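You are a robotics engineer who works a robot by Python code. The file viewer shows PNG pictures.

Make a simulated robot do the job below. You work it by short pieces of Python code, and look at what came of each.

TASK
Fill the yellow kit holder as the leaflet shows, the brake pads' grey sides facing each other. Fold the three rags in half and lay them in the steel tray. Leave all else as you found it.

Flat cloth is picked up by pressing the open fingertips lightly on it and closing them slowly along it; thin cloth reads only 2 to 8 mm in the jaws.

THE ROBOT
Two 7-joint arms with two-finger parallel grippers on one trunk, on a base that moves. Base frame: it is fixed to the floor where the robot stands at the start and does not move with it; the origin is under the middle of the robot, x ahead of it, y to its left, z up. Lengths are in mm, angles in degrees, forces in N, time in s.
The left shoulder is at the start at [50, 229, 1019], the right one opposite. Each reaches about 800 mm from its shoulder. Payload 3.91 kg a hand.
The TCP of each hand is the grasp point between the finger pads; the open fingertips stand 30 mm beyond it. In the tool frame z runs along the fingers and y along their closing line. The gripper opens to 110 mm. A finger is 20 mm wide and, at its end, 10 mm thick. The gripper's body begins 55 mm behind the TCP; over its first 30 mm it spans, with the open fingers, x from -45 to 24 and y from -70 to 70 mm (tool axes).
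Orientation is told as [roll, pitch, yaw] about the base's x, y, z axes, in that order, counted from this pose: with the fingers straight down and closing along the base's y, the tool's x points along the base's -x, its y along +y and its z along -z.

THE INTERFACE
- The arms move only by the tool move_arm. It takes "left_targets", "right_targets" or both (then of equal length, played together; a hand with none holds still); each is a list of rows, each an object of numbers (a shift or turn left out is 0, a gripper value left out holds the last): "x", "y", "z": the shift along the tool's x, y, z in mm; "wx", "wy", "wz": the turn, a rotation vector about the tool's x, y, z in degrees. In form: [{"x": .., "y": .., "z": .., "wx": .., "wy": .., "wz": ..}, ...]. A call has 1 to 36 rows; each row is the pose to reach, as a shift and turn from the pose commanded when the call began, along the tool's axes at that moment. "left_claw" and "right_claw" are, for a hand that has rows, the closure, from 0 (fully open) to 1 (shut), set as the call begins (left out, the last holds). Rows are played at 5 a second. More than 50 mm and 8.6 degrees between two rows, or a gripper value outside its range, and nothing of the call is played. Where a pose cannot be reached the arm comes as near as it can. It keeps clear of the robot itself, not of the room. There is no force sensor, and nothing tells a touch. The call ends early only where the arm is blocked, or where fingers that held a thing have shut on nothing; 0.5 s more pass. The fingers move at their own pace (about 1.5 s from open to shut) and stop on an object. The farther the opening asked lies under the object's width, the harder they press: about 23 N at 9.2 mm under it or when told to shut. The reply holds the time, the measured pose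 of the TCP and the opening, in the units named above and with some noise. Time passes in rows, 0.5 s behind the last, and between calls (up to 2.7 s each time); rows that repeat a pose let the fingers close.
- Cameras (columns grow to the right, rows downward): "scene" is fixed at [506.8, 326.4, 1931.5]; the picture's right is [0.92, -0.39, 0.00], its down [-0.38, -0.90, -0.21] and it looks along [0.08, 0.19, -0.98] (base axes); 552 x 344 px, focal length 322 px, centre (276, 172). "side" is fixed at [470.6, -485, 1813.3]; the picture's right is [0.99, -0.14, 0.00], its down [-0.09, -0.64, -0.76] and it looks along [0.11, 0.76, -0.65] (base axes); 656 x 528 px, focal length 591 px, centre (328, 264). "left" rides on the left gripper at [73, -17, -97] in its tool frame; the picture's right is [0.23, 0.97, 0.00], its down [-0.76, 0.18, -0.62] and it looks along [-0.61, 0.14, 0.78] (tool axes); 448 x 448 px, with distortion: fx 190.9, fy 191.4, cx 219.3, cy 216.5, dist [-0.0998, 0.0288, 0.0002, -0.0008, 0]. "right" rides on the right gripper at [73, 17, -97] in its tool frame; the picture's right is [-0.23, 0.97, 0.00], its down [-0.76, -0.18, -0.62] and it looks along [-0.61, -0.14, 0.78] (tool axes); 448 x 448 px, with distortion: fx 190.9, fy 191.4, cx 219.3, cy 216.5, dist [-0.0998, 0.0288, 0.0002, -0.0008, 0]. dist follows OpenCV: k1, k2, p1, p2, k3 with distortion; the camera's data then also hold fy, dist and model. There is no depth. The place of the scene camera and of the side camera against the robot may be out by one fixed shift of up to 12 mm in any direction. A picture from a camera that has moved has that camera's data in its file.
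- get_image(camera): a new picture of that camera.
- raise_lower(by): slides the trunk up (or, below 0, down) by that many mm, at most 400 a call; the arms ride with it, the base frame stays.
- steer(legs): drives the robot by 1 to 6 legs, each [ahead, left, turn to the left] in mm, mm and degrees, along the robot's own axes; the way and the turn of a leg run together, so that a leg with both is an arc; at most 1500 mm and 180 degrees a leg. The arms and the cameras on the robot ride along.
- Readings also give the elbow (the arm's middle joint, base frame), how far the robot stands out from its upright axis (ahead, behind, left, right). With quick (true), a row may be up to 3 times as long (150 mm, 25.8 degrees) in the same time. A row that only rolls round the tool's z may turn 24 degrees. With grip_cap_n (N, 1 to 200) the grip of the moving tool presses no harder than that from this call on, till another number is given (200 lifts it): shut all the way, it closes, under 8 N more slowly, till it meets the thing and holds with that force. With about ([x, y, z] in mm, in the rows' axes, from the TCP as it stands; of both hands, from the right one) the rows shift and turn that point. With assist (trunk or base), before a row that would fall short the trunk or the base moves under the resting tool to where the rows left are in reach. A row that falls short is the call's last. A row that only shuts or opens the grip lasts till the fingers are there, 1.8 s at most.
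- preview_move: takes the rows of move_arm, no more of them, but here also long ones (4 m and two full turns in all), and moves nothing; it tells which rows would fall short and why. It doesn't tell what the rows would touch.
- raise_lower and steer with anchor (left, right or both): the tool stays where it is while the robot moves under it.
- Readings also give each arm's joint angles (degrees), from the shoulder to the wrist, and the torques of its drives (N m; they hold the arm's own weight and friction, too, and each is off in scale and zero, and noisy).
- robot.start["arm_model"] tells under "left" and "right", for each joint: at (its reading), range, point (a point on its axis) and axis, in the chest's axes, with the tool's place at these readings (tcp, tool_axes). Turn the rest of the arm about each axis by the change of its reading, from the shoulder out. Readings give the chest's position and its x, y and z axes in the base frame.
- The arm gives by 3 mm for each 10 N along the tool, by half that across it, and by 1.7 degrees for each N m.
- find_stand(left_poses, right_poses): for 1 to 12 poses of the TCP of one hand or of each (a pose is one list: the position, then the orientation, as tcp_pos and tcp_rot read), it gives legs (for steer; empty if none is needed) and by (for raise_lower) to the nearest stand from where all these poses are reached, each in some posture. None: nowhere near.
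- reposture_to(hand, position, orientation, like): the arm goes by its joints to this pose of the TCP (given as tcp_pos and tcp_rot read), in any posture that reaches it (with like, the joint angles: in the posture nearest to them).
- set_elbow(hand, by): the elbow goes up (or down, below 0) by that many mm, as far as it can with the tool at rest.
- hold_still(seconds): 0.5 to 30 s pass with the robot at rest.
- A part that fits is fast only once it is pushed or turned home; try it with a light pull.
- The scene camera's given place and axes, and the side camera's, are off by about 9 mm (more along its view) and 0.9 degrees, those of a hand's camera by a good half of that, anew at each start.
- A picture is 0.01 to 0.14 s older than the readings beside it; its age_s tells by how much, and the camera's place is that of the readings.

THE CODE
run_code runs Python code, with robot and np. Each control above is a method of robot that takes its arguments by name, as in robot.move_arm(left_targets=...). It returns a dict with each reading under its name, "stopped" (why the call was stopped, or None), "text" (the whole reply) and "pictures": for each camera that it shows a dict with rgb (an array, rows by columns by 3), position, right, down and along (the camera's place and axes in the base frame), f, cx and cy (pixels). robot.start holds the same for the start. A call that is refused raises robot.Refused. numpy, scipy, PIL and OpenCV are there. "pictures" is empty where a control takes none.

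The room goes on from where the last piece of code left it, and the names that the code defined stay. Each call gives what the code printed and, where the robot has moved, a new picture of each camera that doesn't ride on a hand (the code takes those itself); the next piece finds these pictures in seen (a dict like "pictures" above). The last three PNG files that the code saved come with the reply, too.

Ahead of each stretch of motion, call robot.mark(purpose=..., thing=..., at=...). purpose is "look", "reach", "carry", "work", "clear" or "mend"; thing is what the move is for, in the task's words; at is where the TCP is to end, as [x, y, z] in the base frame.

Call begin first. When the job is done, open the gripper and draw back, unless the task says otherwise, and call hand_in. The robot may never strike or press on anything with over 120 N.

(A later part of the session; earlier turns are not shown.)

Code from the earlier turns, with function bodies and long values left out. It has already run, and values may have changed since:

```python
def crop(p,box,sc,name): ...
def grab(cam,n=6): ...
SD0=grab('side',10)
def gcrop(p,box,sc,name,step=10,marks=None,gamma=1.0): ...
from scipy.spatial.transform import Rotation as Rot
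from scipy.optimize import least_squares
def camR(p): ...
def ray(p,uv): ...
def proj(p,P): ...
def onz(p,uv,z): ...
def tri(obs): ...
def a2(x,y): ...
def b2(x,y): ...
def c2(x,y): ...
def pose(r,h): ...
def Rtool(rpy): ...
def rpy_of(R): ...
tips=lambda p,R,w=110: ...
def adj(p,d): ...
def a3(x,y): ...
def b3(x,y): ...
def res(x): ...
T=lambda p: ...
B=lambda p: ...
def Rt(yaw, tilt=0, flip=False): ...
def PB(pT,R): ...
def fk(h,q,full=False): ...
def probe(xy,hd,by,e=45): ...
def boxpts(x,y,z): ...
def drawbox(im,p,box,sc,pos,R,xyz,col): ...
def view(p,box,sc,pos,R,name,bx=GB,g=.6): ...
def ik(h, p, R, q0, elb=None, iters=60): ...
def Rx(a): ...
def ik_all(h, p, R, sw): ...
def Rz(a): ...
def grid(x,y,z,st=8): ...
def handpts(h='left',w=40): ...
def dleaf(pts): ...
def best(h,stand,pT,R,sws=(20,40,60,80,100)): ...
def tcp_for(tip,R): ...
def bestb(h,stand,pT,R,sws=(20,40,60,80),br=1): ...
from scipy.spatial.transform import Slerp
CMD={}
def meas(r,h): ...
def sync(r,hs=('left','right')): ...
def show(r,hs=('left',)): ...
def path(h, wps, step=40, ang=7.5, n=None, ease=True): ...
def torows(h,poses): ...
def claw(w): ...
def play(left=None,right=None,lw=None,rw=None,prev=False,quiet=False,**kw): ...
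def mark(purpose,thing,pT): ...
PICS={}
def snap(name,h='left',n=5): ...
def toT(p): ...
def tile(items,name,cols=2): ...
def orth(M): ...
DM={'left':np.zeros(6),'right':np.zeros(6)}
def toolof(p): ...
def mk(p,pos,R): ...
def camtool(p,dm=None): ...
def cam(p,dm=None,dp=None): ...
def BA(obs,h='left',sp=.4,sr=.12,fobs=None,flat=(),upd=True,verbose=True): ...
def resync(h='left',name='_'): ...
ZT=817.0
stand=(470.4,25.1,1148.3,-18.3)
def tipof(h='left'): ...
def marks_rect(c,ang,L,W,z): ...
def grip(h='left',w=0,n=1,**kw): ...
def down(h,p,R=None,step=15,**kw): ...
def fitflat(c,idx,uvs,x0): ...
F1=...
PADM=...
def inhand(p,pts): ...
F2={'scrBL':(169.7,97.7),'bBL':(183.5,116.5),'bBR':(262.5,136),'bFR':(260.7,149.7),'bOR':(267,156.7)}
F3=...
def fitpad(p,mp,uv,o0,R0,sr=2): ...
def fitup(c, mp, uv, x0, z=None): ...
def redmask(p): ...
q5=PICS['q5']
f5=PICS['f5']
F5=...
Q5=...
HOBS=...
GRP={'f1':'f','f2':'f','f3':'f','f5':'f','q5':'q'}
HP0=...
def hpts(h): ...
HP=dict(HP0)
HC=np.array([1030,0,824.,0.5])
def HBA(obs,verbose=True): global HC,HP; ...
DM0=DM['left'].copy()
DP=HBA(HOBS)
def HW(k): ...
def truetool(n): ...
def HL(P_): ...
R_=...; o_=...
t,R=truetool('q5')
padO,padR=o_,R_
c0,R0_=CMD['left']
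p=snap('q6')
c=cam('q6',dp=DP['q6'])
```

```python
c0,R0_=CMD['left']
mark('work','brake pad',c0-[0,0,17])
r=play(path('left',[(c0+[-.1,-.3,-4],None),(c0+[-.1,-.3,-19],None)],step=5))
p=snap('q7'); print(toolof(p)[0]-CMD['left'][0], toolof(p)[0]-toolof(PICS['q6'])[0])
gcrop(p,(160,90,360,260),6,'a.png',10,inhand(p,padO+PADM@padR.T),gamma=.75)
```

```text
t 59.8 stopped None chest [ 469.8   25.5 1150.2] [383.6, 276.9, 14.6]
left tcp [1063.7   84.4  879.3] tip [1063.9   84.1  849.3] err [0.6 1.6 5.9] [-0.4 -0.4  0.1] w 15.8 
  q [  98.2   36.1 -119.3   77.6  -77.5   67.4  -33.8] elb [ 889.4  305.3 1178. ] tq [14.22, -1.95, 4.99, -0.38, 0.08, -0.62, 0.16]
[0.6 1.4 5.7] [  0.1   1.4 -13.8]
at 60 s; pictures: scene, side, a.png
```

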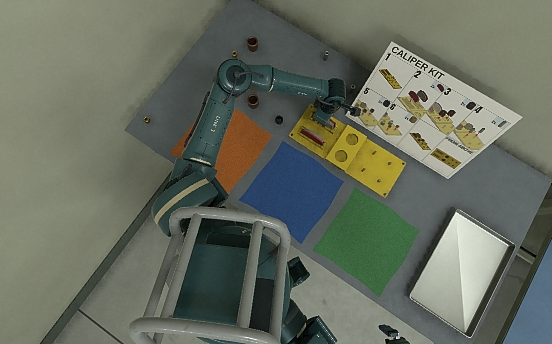

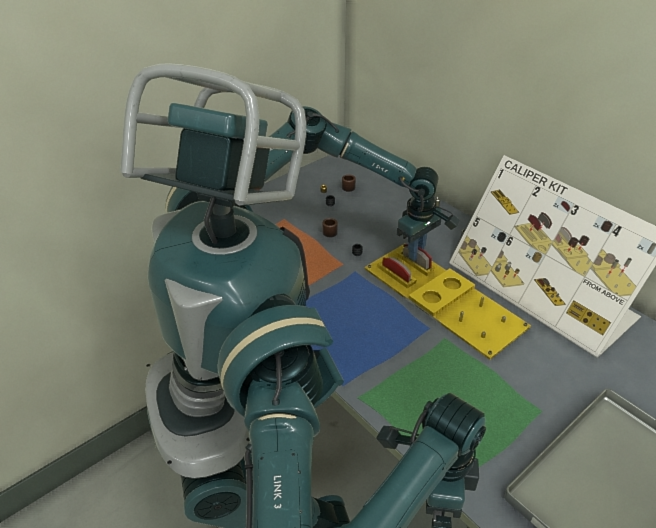

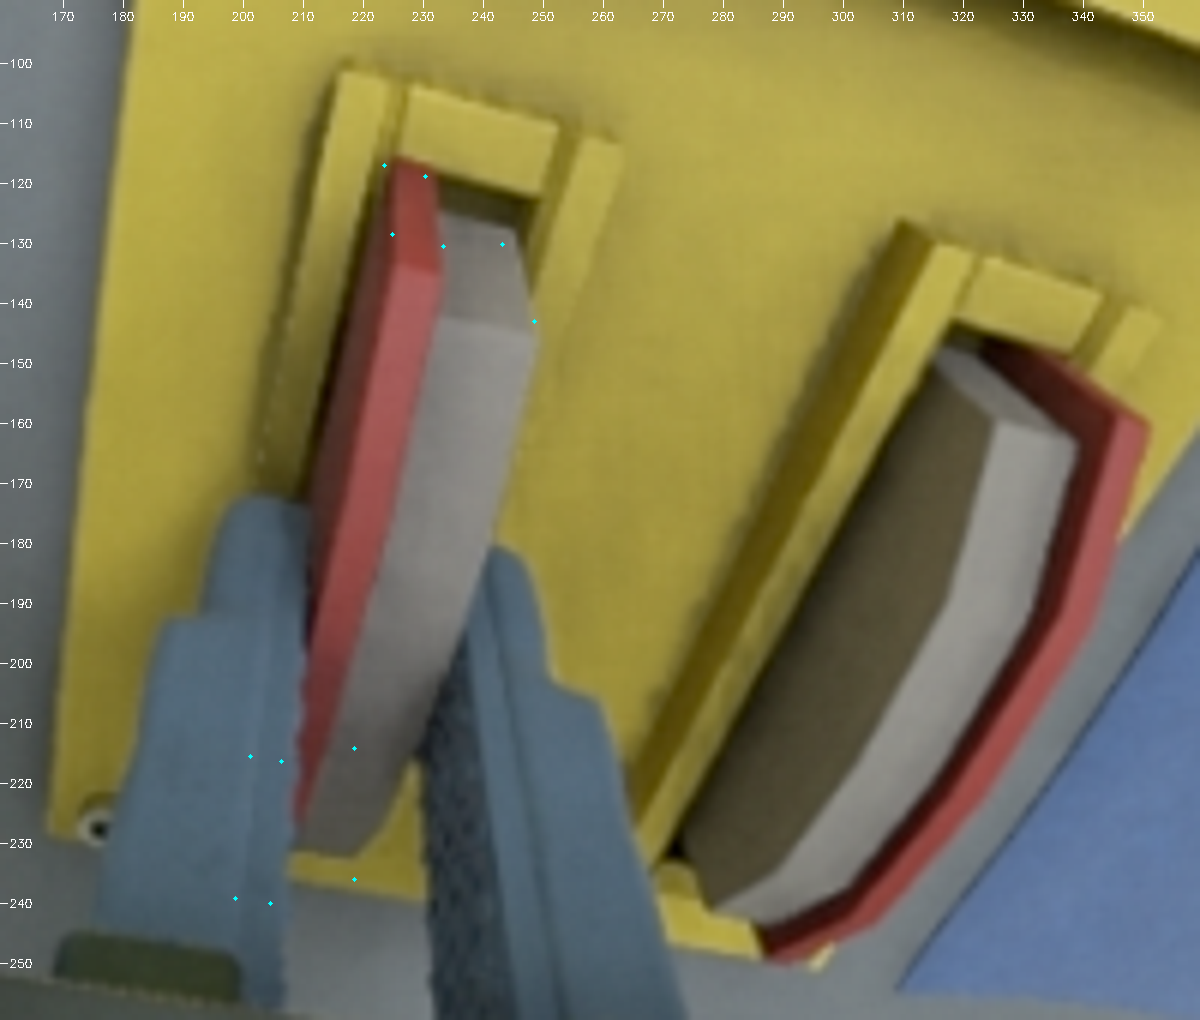

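```python
q7=PICS['q7']
tile([(q7,(212,98,272,158),10),(q7,(190,195,250,255),10),(q7,(300,120,360,180),10),(q7,(150,195,210,255),10)],'a.png')
sd=grab('side',6); gcrop(sd,(375,225,450,290),12,'b.png',10,gamma=.8)
```

```text
at 60 s; pictures: a.png, b.png
```

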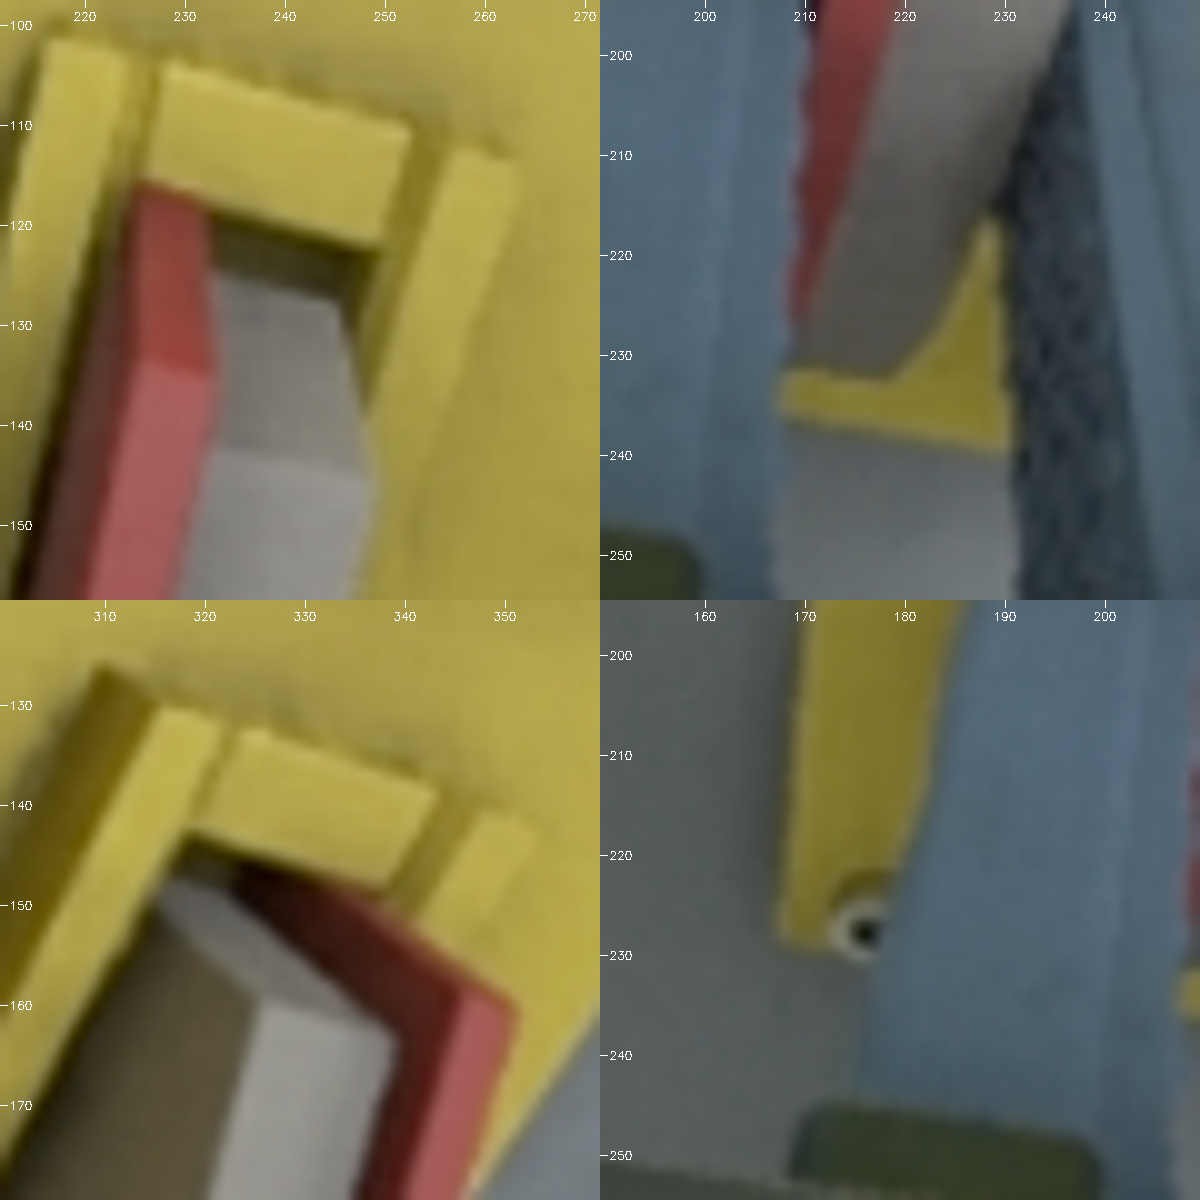

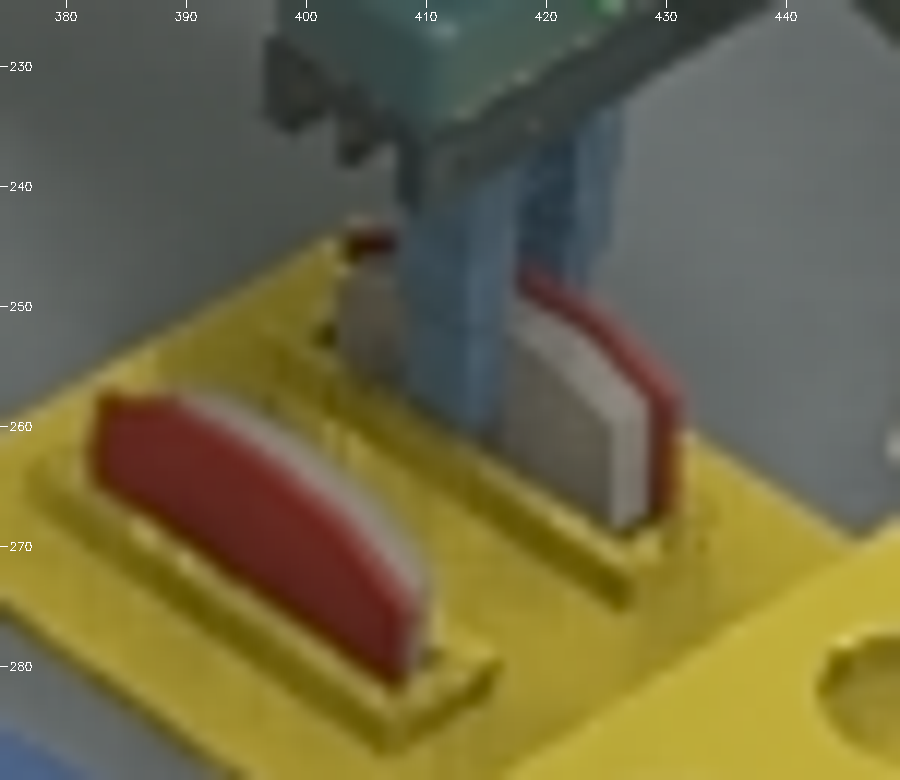

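```python
GRP['q7']='q'
Q6={'cBL':(169.3,221.5),'scrBL':(178,219.5),'bBR':(223.7,114),'bFR':(245.5,120),'bOR':(258.5,111),'fBR':(309.7,138)}
Q7={'cBL':(167.3,229),'scrBL':(176.3,227.7),'bBR':(225.3,115.3),'bFR':(249.3,122.3),'bOR':(263.5,114),'fBR':(318,142.5)}
HOBS+=[('q6',k,v) for k,v in Q6.items()]+[('q7',k,v) for k,v in Q7.items()]
DP=HBA(HOBS)
# refine the pad's model from the straight in-hand picture, then fit the tilted one
mp=np.array([[-45,0,0],[-45,0,-5],[-45,31.7,0],[-45,31.7,-5],[-39.7,29.5,-16],[-39.7,0,-16],[39.7,29.5,-16]])
u6=np.array([(224.3,117.3),(229.8,119),(225.7,129.3),(233,130.8),(248.3,142),(243.3,129.7),(218.3,236.3)])
u7=np.array([(225.3,115.7),(231.7,117.3),(225.3,133.3),(233.2,135),(249,145.5),(245.2,127.7),(218.7,232.5)])
b6=inhand(q7,padO+mp@padR.T)
def f(x):
    Rr=Rot.from_euler('y',x[2],degrees=True).as_matrix()
    return (inhand(q7,padO+[x[0],0,x[1]]+mp@(Rr@padR).T)-b6-(u7-u6)).ravel()
so=least_squares(f,[0,0,0]); print(so.x,so.fun); xx=so.x
o7=padO+[xx[0],0,xx[1]]; R7=Rot.from_euler('y',xx[2],degrees=True).as_matrix()@padR
t,R=truetool('q7'); print(HL(t+(o7+PADM[:8:2]@R7.T)@R.T)); print(HL(t))
t,R=truetool('q6'); print(HL(t+(padO+PADM[:8:2]@padR.T)@R.T)); print(HL(t))
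```

```text
dm [-2.89, 0.37, 3.97, -0.08, -0.42, 0.33] HC [1029.44, -0.0, 824.81, 0.27] cost 24
{'W': 74.7, 'L1': 160.6, 'L0': -237.9, 'zs': 4.7, 'sa': 64.9, 'sl1': 151.7, 'sl0': -229.1, 'bi': 43.2, 'bo': 26.3, 'bl1': 131.3, 'bl0': 39.9, 'zw': 10.3, 'oa': 19.1, 'ol1': 139.6, 'ol0': 32.2, 'zo': 11.6, 'k1': 6.8, 'k0': -73.3, 'zk': 12.8, 'pa': 36.9, 'pl': -123.7, 'ql': -188.7, 'zp': 28.3, 'zq': 12.3, 'hl': -33.0, 'ha': 37.5}
{'f': [-0.47, 0.08, -0.49, 0.11, -0.06, -0.22], 'q': [0.47, 1.78, -0.77, 0.33, 0.01, 0.17]}
big []
[2.6 0.  6.3] [-0.  -0.6 -0.7 -0.4  0.1  0.2 -0.2  0.  -0.2  0.1 -0.3  0.1 -0.5  0.4]
[[ 43.3  39.9   7.3]
 [ 43.1 129.4  -2.3]
 [ 43.   43.3  38.8]
 [ 42.7 132.8  29.2]]
[35.1 85.9 53.6]
[[ 42.8  41.   16.1]
 [ 42.6 131.   16.4]
 [ 42.7  40.9  47.8]
 [ 42.5 130.9  48.1]]
[34.9 84.6 67.4]
at 60 s; pictures: none, as the robot has not moved
```

```python
t,R=toolof(q7); Rc=CMD['left'][1]
base=t-np.array([.5,.1,.8])
piv=t+R@(o7+np.array([45,2.3,-8])@R7.T)
def rot_about(p,R_,piv,ax,deg):
    Q=Rot.from_rotvec(np.array(ax)*np.radians(deg)).as_matrix(); return piv+Q@(p-piv),Q@R_
ax=Rz(.3)@[1,0,0]
print((R@R7)[:,0].round(3).tolist(),(rot_about(t,R,piv,ax,6.3)[1]@R7)[:,0].round(3).tolist())
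rows=[(base+[0,.3,.3],Rc),(base+[0,1.4,.5],Rc)]
for k,(d,dl,dz) in enumerate([(1,1.6,.3),(2.5,1.7,0),(4,1.7,0),(5.4,1.7,-.3),(6.3,1.6,-1),(6.3,1.5,-2)]):
    q_,R_=rot_about(base,Rc,piv,ax,d); rows.append((q_+[0,dl,dz],R_))
print(rows[-1][0])
mark('mend','brake pad',rows[-1][0])
r=play(rows)
p=snap('q8'); gcrop(p,(160,90,360,270),6,'a.png',10,inhand(p,o7+PADM@R7.T),gamma=.75)
sd=grab('side',6); gcrop(sd,(375,225,450,290),12,'b.png',10,gamma=.8)
```

```text
[-0.004, 0.994, -0.112] [-0.004, 1.0, -0.003]
[1063.2   80.   871.2]
t 61.5 stopped None chest [ 470.3   25.2 1150.6] [383.6, 276.9, 14.6]
left tcp [1064.1   81.   874.2] tip [1064.1   84.2  844.4] err [0.9 1.  3. ] [-0.1  0.1 -0.1] w 15.8 
  q [  98.8   31.  -122.6   74.3  -77.5   70.8  -32.2] elb [ 894.6  278.3 1182.1] tq [16.92, -0.2, 5.48, -2.31, -0.13, -0.08, 0.08]
at 62 s; pictures: scene, side, a.png, b.png
```

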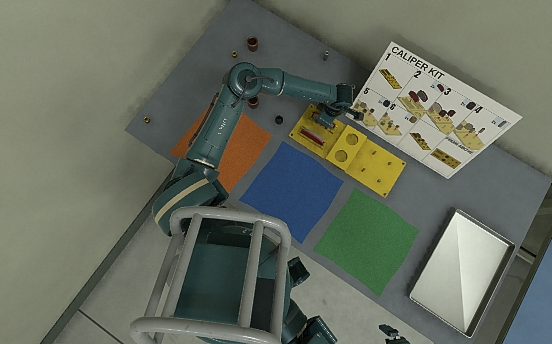

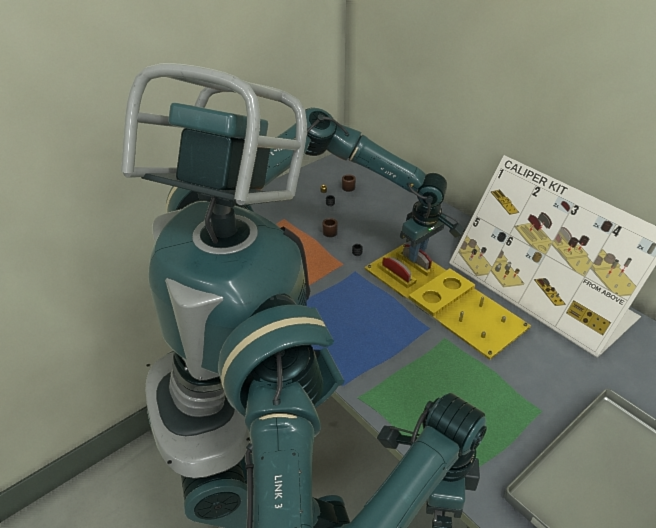

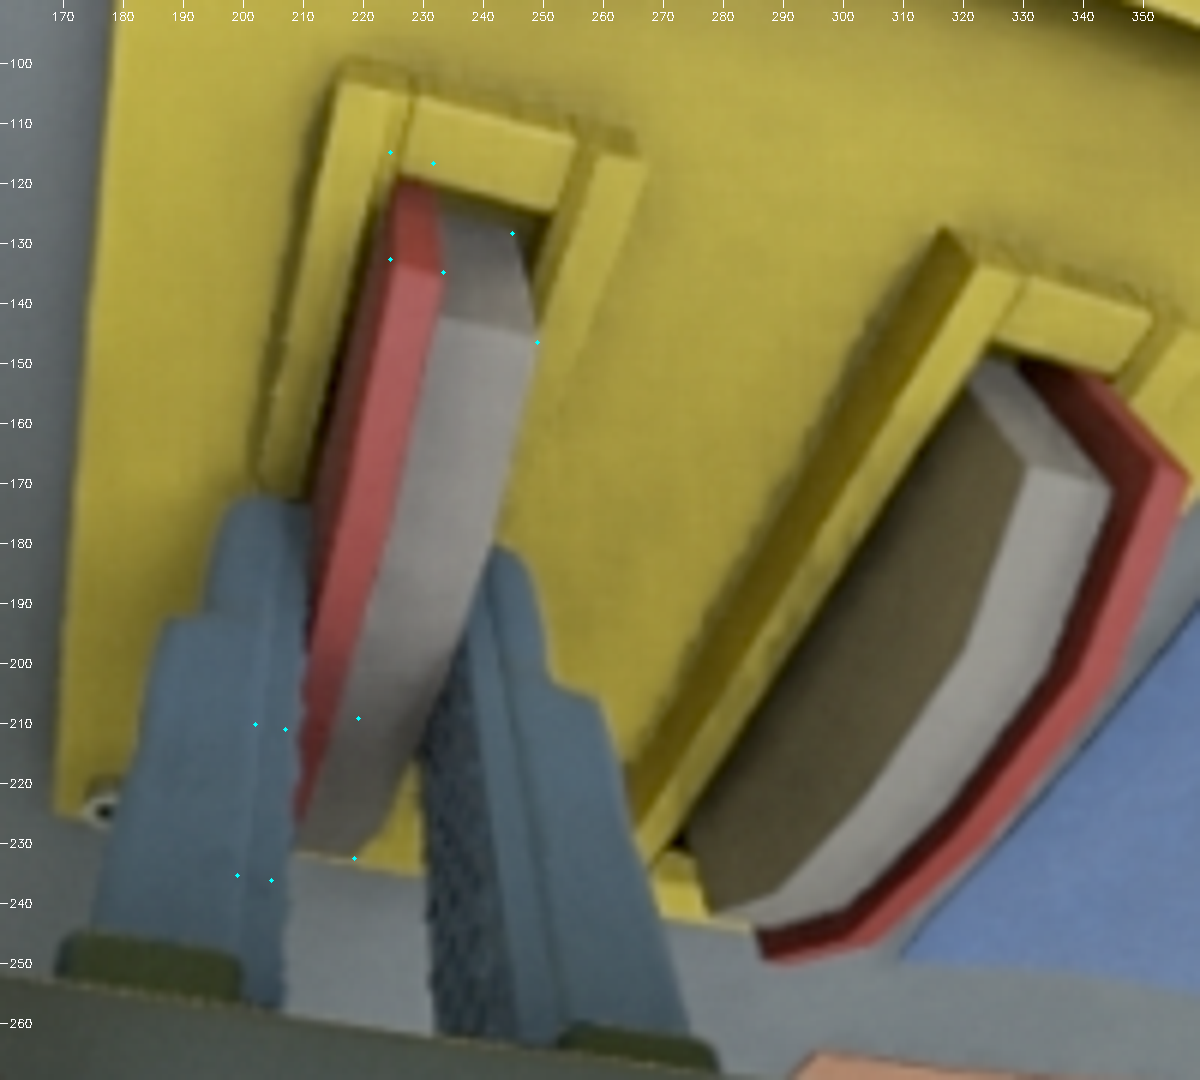

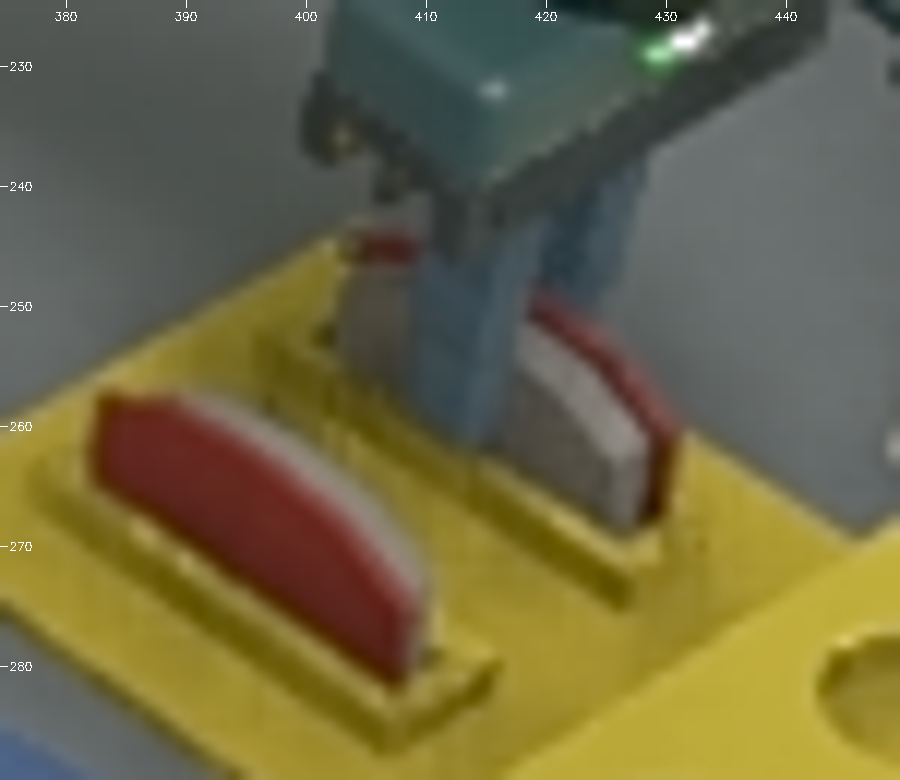

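```python
c0,Rc=CMD['left']
mark('clear','brake pad',c0+[0,0,55])
r=play([(c0+[0,0,2],Rc)],lw=38,quiet=True)
def gpose(base,yaw,tilt,h,beyond=4):
    R=Rt(yaw,tilt,True); d=Rz(yaw)@[1,0,0]
    return tcp_for(np.array(base,float)+d*beyond+[0,0,h],R),R
g,Rg=gpose((986.5,335.5,ZT),-45,35,22)
pp=path('left',[(c0+[0,0,50],None),(np.array([1020,220,945]),Slerp([0,1],Rot.from_matrix([Rc,Rg]))(.6).as_matrix()),(g+[0,0,55],Rg)],step=30,ang=7)
print(bestb('left',stand,g,Rg,(70,90,110)))
rr=play(pp+[(g+[0,0,25],Rg),(g,Rg)],prev=True)
if 'every row' in rr['text']:
    mark('reach','piston',g)
    r=play(pp,lw=60)
    p=snap('p1'); gcrop(p,(0,0,448,280),2.8,'a.png',20,gamma=.75)
```

```text
[(70, 35, [-31, 58, 31, 109, -101, 63, -30], [611, 502, 1005]), (90, 14, [-52, 71, 38, 109, -90, 47, -28], [626, 528, 1081]), (110, -44, [-110, 80, 82, 109, -77, 31, -30], [656, 530, 1157])]
every row is in reach
t 65.2 stopped None chest [ 470.4   25.3 1149.8] [383.7, 276.9, 14.6]
left tcp [977.4 345.1 920.2] tip [989.7 332.9 895.7] err [0.3 0.3 1.6] [-0.2 -0.1  0.3] w 59.7 
  q [ 115.   107.7 -122.9  112.2  -86.2   51.8  -24.7] elb [ 621.6  532.8 1107.2] tq [3.48, -3.87, 7.31, 0.92, 0.15, -0.31, 0.06]
at 65 s; pictures: scene, side, a.png
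```

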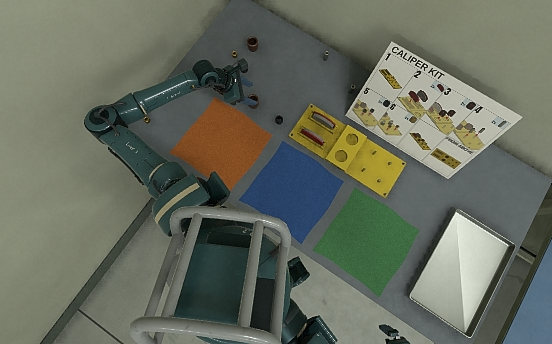

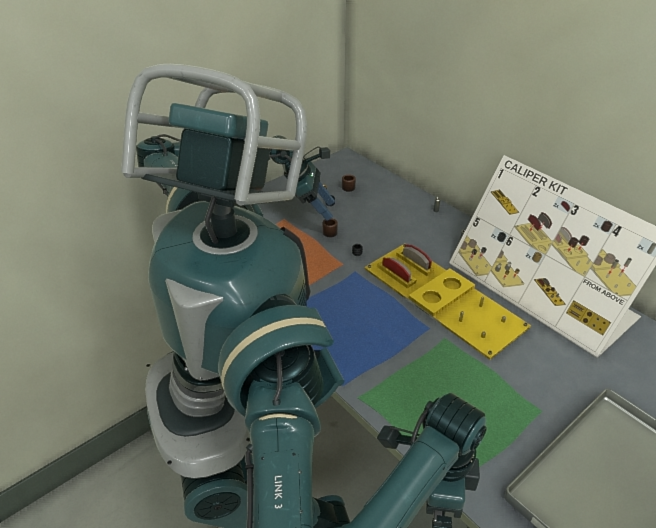

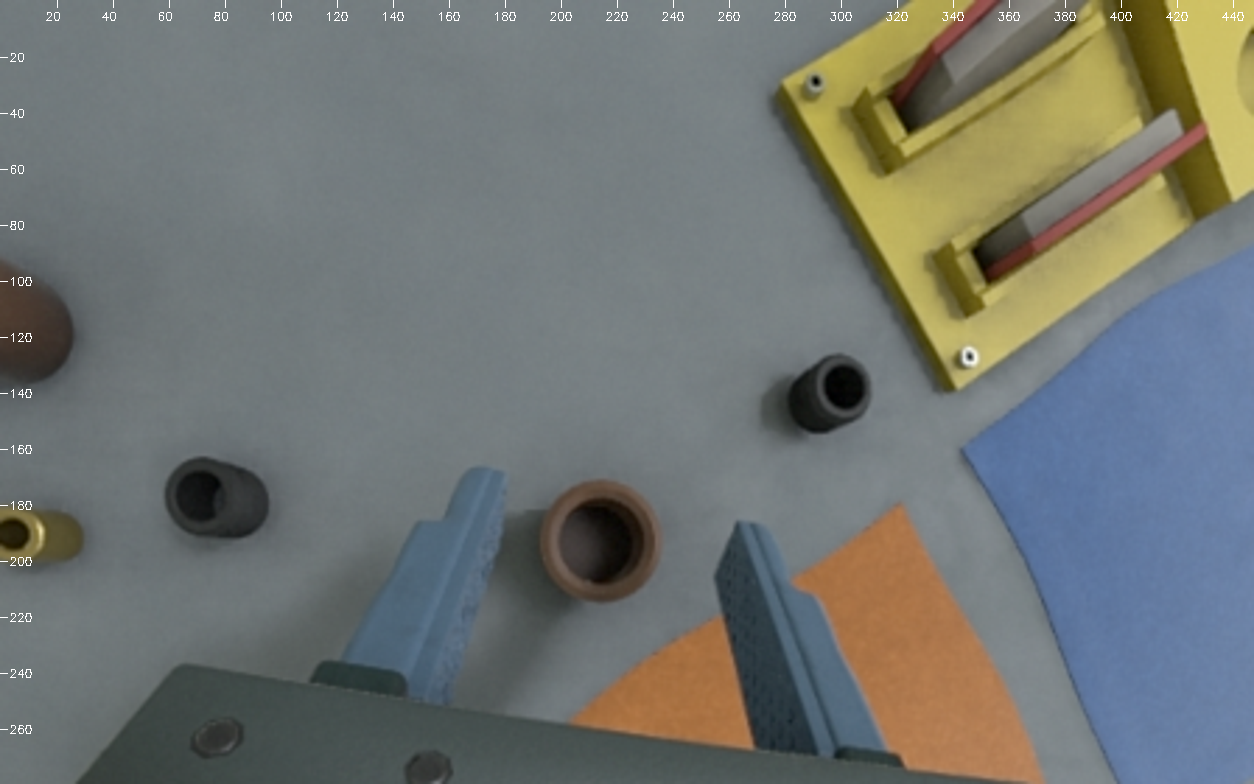

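```python
from scipy.ndimage import map_coordinates, gaussian_filter
def samp(img,uv): return np.stack([map_coordinates(img[...,k],[uv[...,1],uv[...,0]],order=3,mode='nearest') for k in range(3)],-1)
def circ(C,r,n=48,Rm=np.eye(3)):
    a=np.linspace(0,2*np.pi,n,endpoint=False); return np.array(C,float)+r*np.c_[np.cos(a),np.sin(a),0*a]@Rm.T
def fitcirc(c,C,r,span=2.,pol=0,fixr=False,arc=None,it=3,Rm=np.eye(3),vb=True):
    # level circle at the height of C; pol=+1: brighter outside, -1: darker outside, 0: any colour edge
    img=c['rgb'].astype(float); C=np.array(C,float); a=np.linspace(0,2*np.pi,72,endpoint=False)
    if arc is not None: a=np.radians(np.concatenate([np.arange(x,y,5) for x,y in arc]))
    u=np.c_[np.cos(a),np.sin(a),0*a]@Rm.T
    for i in range(it):
        s_=np.arange(-span,span+.01,.1); pts=C+(r+s_)[None,:,None]*u[:,None,:]
        gr=samp(img,proj(c,pts+.3*u[:,None,:]))-samp(img,proj(c,pts-.3*u[:,None,:]))
        m=np.linalg.norm(gr,axis=-1) if pol==0 else pol*gr.sum(-1)
        k=m.argmax(1); w=np.clip(m.max(1),0,None); w=np.minimum(w/np.percentile(w,70),1); w[(k==0)|(k==len(s_)-1)]=0
        d=s_[k]; A=np.c_[np.cos(a),np.sin(a),0*a+(0 if fixr else 1)]
        so=least_squares(lambda x:np.r_[w*(A@x-d),1e-3*x],np.zeros(3),loss='cauchy',f_scale=.2)
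        C=C+Rm@[so.x[0],so.x[1],0]; r+=so.x[2]; span=max(1.,span*.6)
    if vb: print('circle',C.round(2).tolist(),'r',round(r,2),'rms',np.median(np.abs(so.fun[:-3])).round(2),'used',int((w>0).sum()))
    return C,r
c=cam('p1'); C0=onz(c,(214.3,192.5),ZT+36); print(C0)
Cp,rp=fitcirc(c,C0,19); Ci,ri=fitcirc(c,Cp,14,pol=1)
Cb,rb=fitcirc(c,onz(c,(301,137.5),ZT+24),8,pol=1)
Cb2,rb2=fitcirc(c,onz(c,(70.5,176.5),ZT+24),8,pol=1)
tile([(c,(185,162,245,222),10,proj(c,np.vstack([circ(Cp,rp,24),circ(Ci,ri,24)]))),(c,(268,110,328,170),10,proj(c,circ(Cb,rb,24)),.5)],'a.png')
```

```text
[988.  333.7 853. ]
circle [987.42, 333.48, 853.0] r 18.17 rms 0.08 used 64
circle [987.55, 333.7, 853.0] r 14.81 rms 0.07 used 72
circle [984.52, 218.69, 841.0] r 8.93 rms 0.1 used 71
circle [1079.34, 439.66, 841.0] r 8.75 rms 0.08 used 72
at 65 s; pictures: a.png
```

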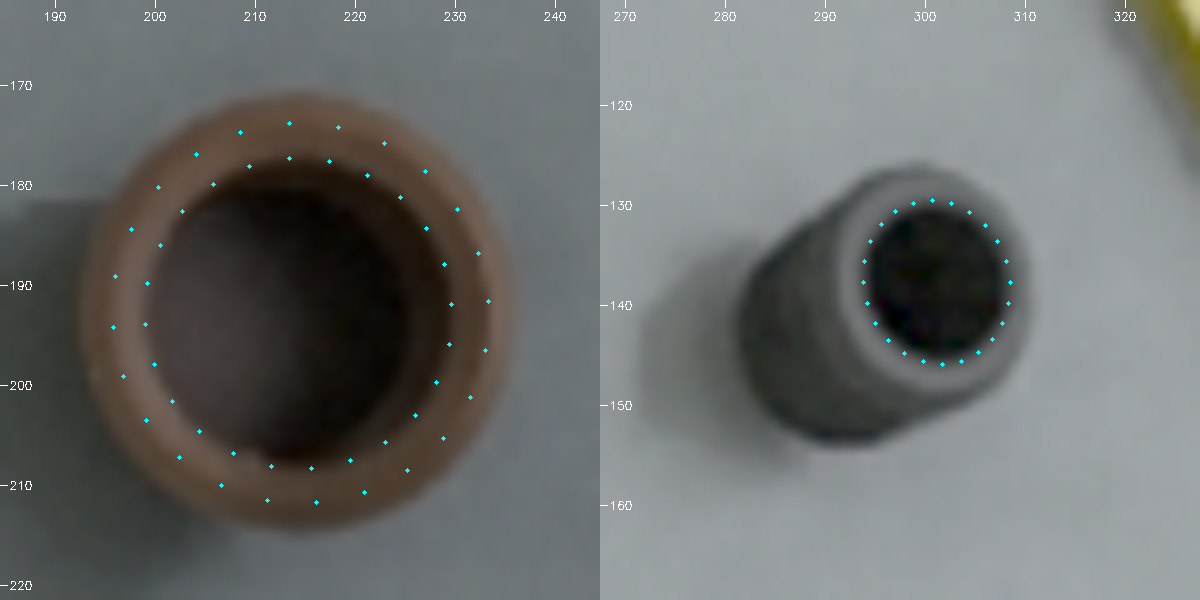

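```python
Cp,rp=fitcirc(c,Cp,21,span=1.5)
g,Rg=gpose((Cp[0],Cp[1],ZT),-45,35,22)
r=play(path('left',[(g+[0,0,35],Rg),(g,Rg)],step=15))
r=grip()
p=snap('p2'); c2_=cam(p)
for z in(850,853,856):
    print(z); fitcirc(cam('p1'),onz(cam('p1'),(214.3,192.5),z),21,span=1.5); fitcirc(c2_,[Cp[0],Cp[1],z],21,span=2,arc=[(-100,10),(85,185)])
gcrop(p,(160,130,290,250),8,'a.png',10,proj(c2_,circ(Cp,21,24)),gamma=.7)
```

```text
circle [987.53, 333.74, 853.0] r 20.94 rms 0.06 used 72
t 66.6 stopped None chest [ 470.5   25.3 1149.4] [383.6, 276.9, 14.6]
left tcp [978.4 342.8 864.1] tip [990.6 330.7 839.6] err [ 0.2 -0.2  0.5] [-0.1 -0.   0.2] w 59.7 
  q [ 100.2  101.8 -123.   108.6  -83.1   36.3  -27.8] elb [ 645.   532.2 1130. ] tq [5.19, -1.54, 6.57, 0.78, 0.14, -0.39, -0.01]
t 67.7 stopped None chest [ 470.4   25.3 1149.5] [383.6, 276.9, 14.6]
left tcp [978.3 342.9 864.2] tip [990.5 330.7 839.7] err [ 0.1 -0.2  0.6] [-0.1 -0.   0.2] w 41.2 
  q [ 100.3  101.8 -123.1  108.6  -83.1   36.3  -27.8] elb [ 645.   532.2 1130. ] tq [4.58, -1.28, 6.79, 0.98, 0.12, -0.39, 0.02]
850
circle [987.46, 333.4, 850.0] r 21.28 rms 0.06 used 72
circle [987.18, 333.0, 850.0] r 21.41 rms 0.08 used 42
853
circle [987.53, 333.73, 853.0] r 20.93 rms 0.06 used 72
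circle [987.29, 333.42, 853.0] r 20.92 rms 0.08 used 42
856
circle [987.59, 334.07, 856.0] r 20.59 rms 0.06 used 72
circle [987.42, 333.86, 856.0] r 20.42 rms 0.08 used 42
at 68 s; pictures: scene, side, a.png
```

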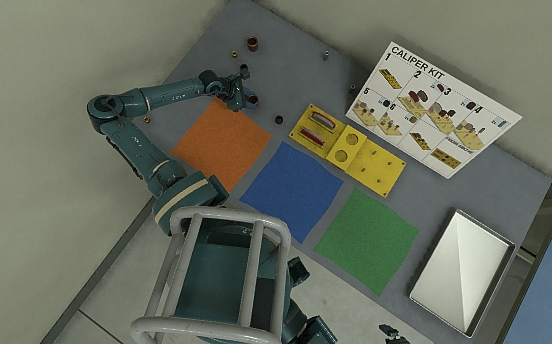

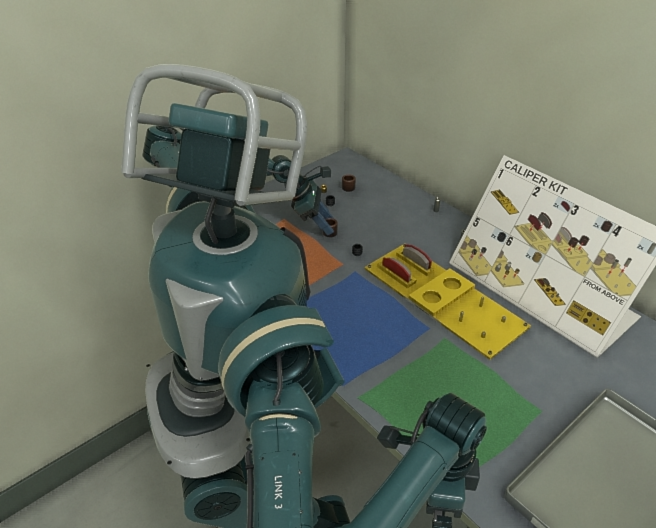

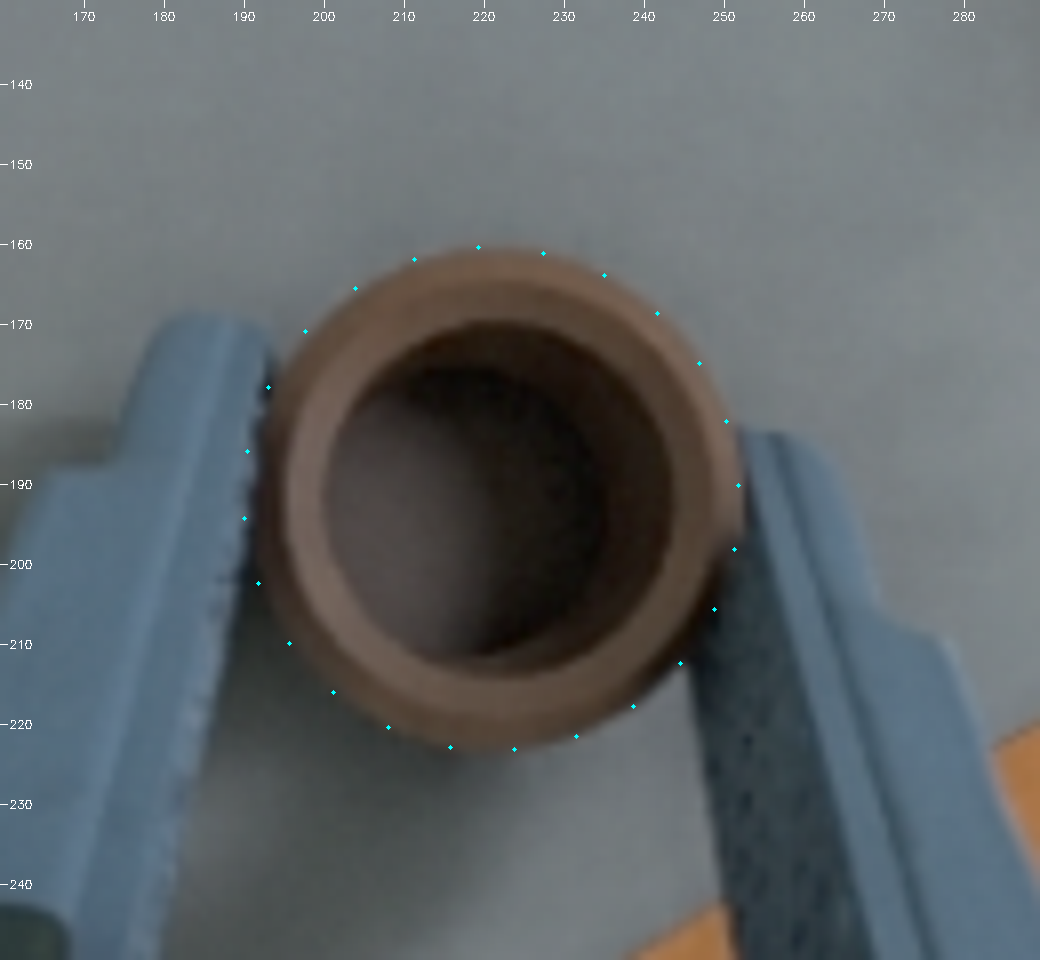

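```python
def intool(p,P_):
    t,R=toolof(p); return R.T@(np.array(P_,float)-t)
obj=intool(p,[987.29,333.42,ZT+.5]); objsh=intool(p,[987.29,333.42,853]); print(obj)
for n in('f1','f2'):
    c=cam(n,dp=DP[n])
    for k in('holeB','holeF'):
        if n=='f2' and k=='holeF': continue
        C,rr_=fitcirc(c,HW(k),21.5,span=3,pol=1); print(n,k,HL(C)); HOBS.append((n,k,tuple(proj(c,C))))
def above(k,dz,R,o=None):
    b=HW(k).copy(); b[2]=HC[2]+dz; return b-R@(obj if o is None else o)
Rp=Rt(-45,35,True); gp=above('holeB',32,Rp); c0=CMD['left'][0]
pp=path('left',[(c0+[0,0,50],None),(np.array([1010,190,945]),None),(gp+[-8,45,38],Rp),(gp,Rp)],step=33)
print([round((q+Rp@obj)[2]) for q,_ in pp],[round((q+Rp@obj)[1]) for q,_ in pp])
print(round(dleaf(gp-[0,0,32]+handpts(w=56)@Rp.T)))
rr=play(pp+[(gp-[0,0,34],Rp)],prev=True)
```

```text
[-15.9   0.3  45.5]
circle [1064.77, -32.35, 837.61] r 21.45 rms 0.1 used 70
f1 holeB [ 35.2 -32.5  12.8]
circle [991.71, -32.5, 837.61] r 21.6 rms 0.1 used 64
f1 holeF [-37.9 -32.3  12.8]
circle [1065.22, -32.2, 837.61] r 21.48 rms 0.08 used 66
f2 holeB [ 35.6 -32.4  12.8]
[837, 866, 877, 886, 893, 897, 899, 899, 898, 898, 897, 896, 892, 870, 857] [334, 334, 324, 298, 261, 221, 185, 154, 122, 90, 58, 29, 2, -22, -33]
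62
every row is in reach
at 68 s; pictures: scene, side
```

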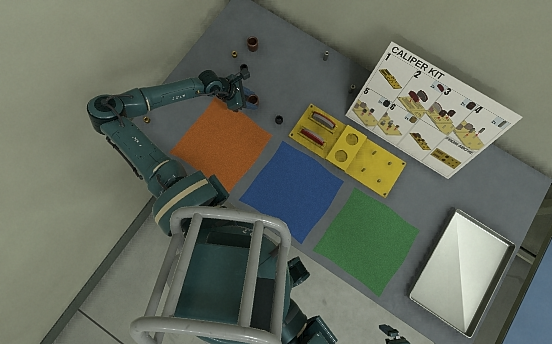

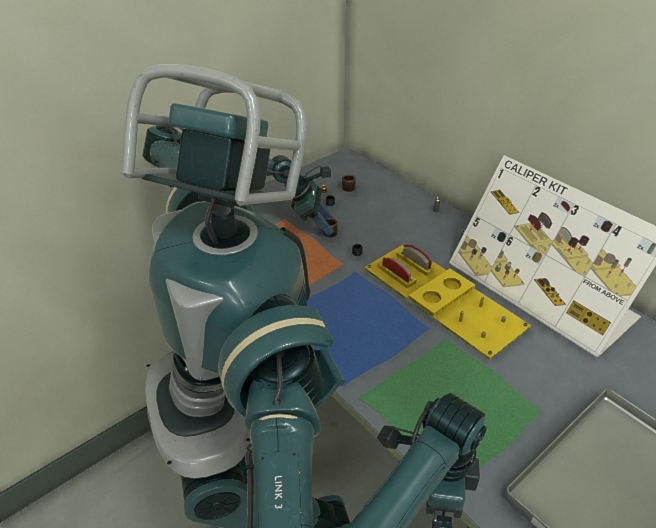

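```python
HOBS=[o for o in HOBS if not o[1].startswith('hole')]
HP0['ha']=HP['ha']=37.; HP0['hl']=HP['hl']=-33.25
d45=Rz(-45)@[1,0,0]
gp=above('holeB',62,Rp)-d45*42
pp=path('left',[(c0+[0,0,55],None),(np.array([995,190,950]),None),(gp+[-3,30,14],Rp),(gp,Rp)],step=32)
mark('carry','piston',above('holeB',0,Rp))
r=play(pp)
p=snap('p3'); GRP['p3']='p'; HK=list(hpts(HP)); c=cam(p)
gcrop(p,(0,0,448,280),2.8,'a.png',20,proj(c,np.array([HW(k) for k in HK])),gamma=.75)
```

```text
t 71.0 stopped None chest [ 470.4   25.3 1149.4] [383.6, 276.9, 14.6]
left tcp [1028.7    6.4  934. ] tip [1040.9   -5.8  909.5] err [0.9 0.3 0.8] [-0.2  0.1  0.2] w 41.2 
  q [  96.6   47.6 -109.4  107.4 -114.9   46.9   45.3] elb [ 869.8  361.8 1167.9] tq [15.37, 0.74, 7.46, -0.14, -0.22, -0.39, -0.04]
at 71 s; pictures: scene, side, a.png
```

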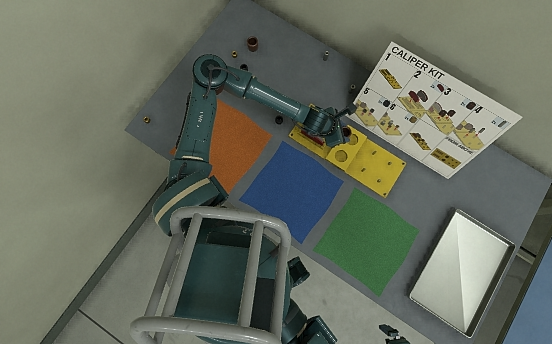

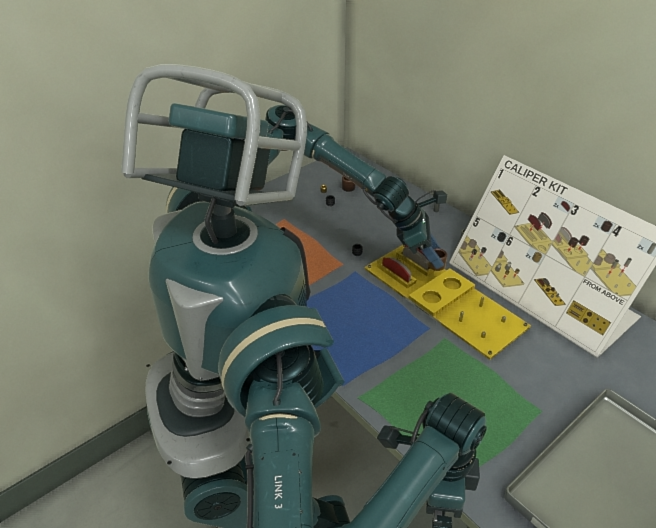

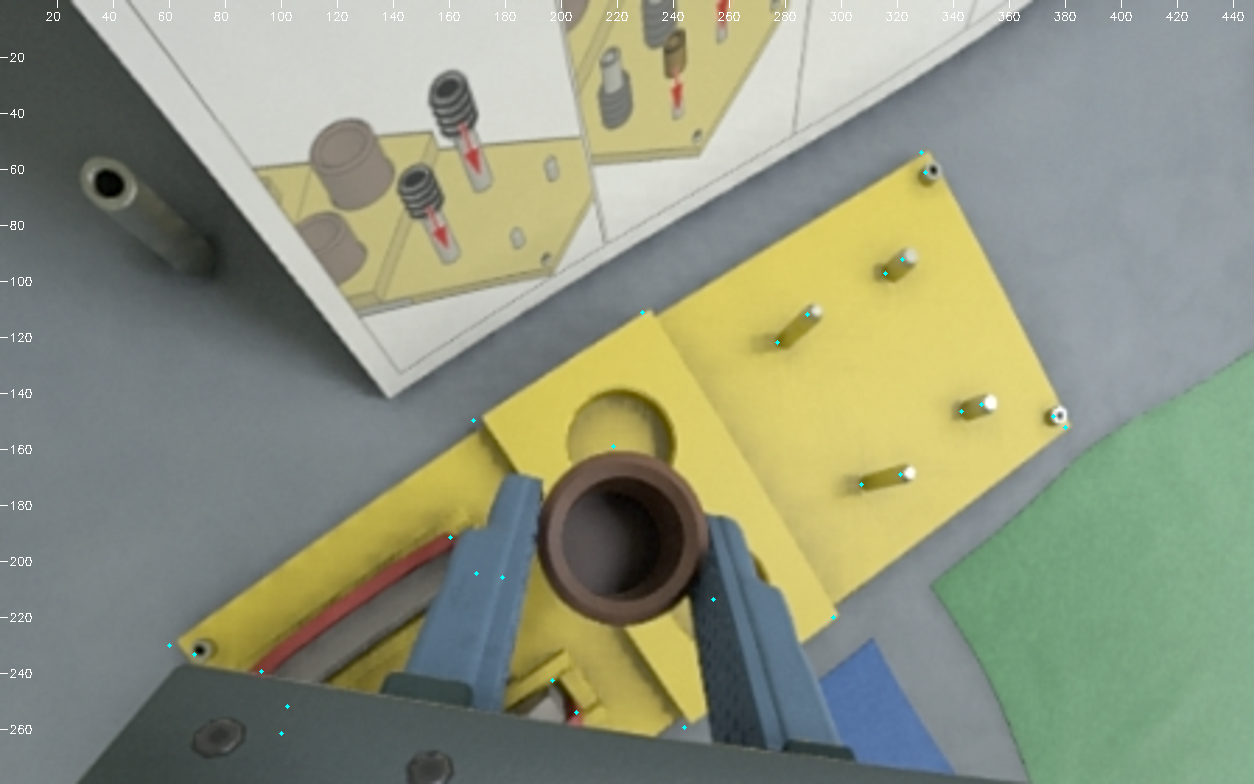

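```python
p3=PICS['p3']
tile([(p3,(85,15,205,115),5,None,1.2),(p3,(185,0,305,100),5,None,1.2),(q5,(0,0,120,100),5,None,1.2),(SD0,(555,195,635,261),7.5,None,.7)],'a.png')
tile([(p3,(160,100,245,175),7),(p3,(270,45,355,125),7),(p3,(298,128,388,188),6.6),(p3,(50,205,110,255),10)],'b.png')
tile([(p3,(270,195,330,255),10),(p3,(220,225,280,285),10)],'c.png')
```

```text
at 71 s; pictures: a.png, b.png, c.png
```

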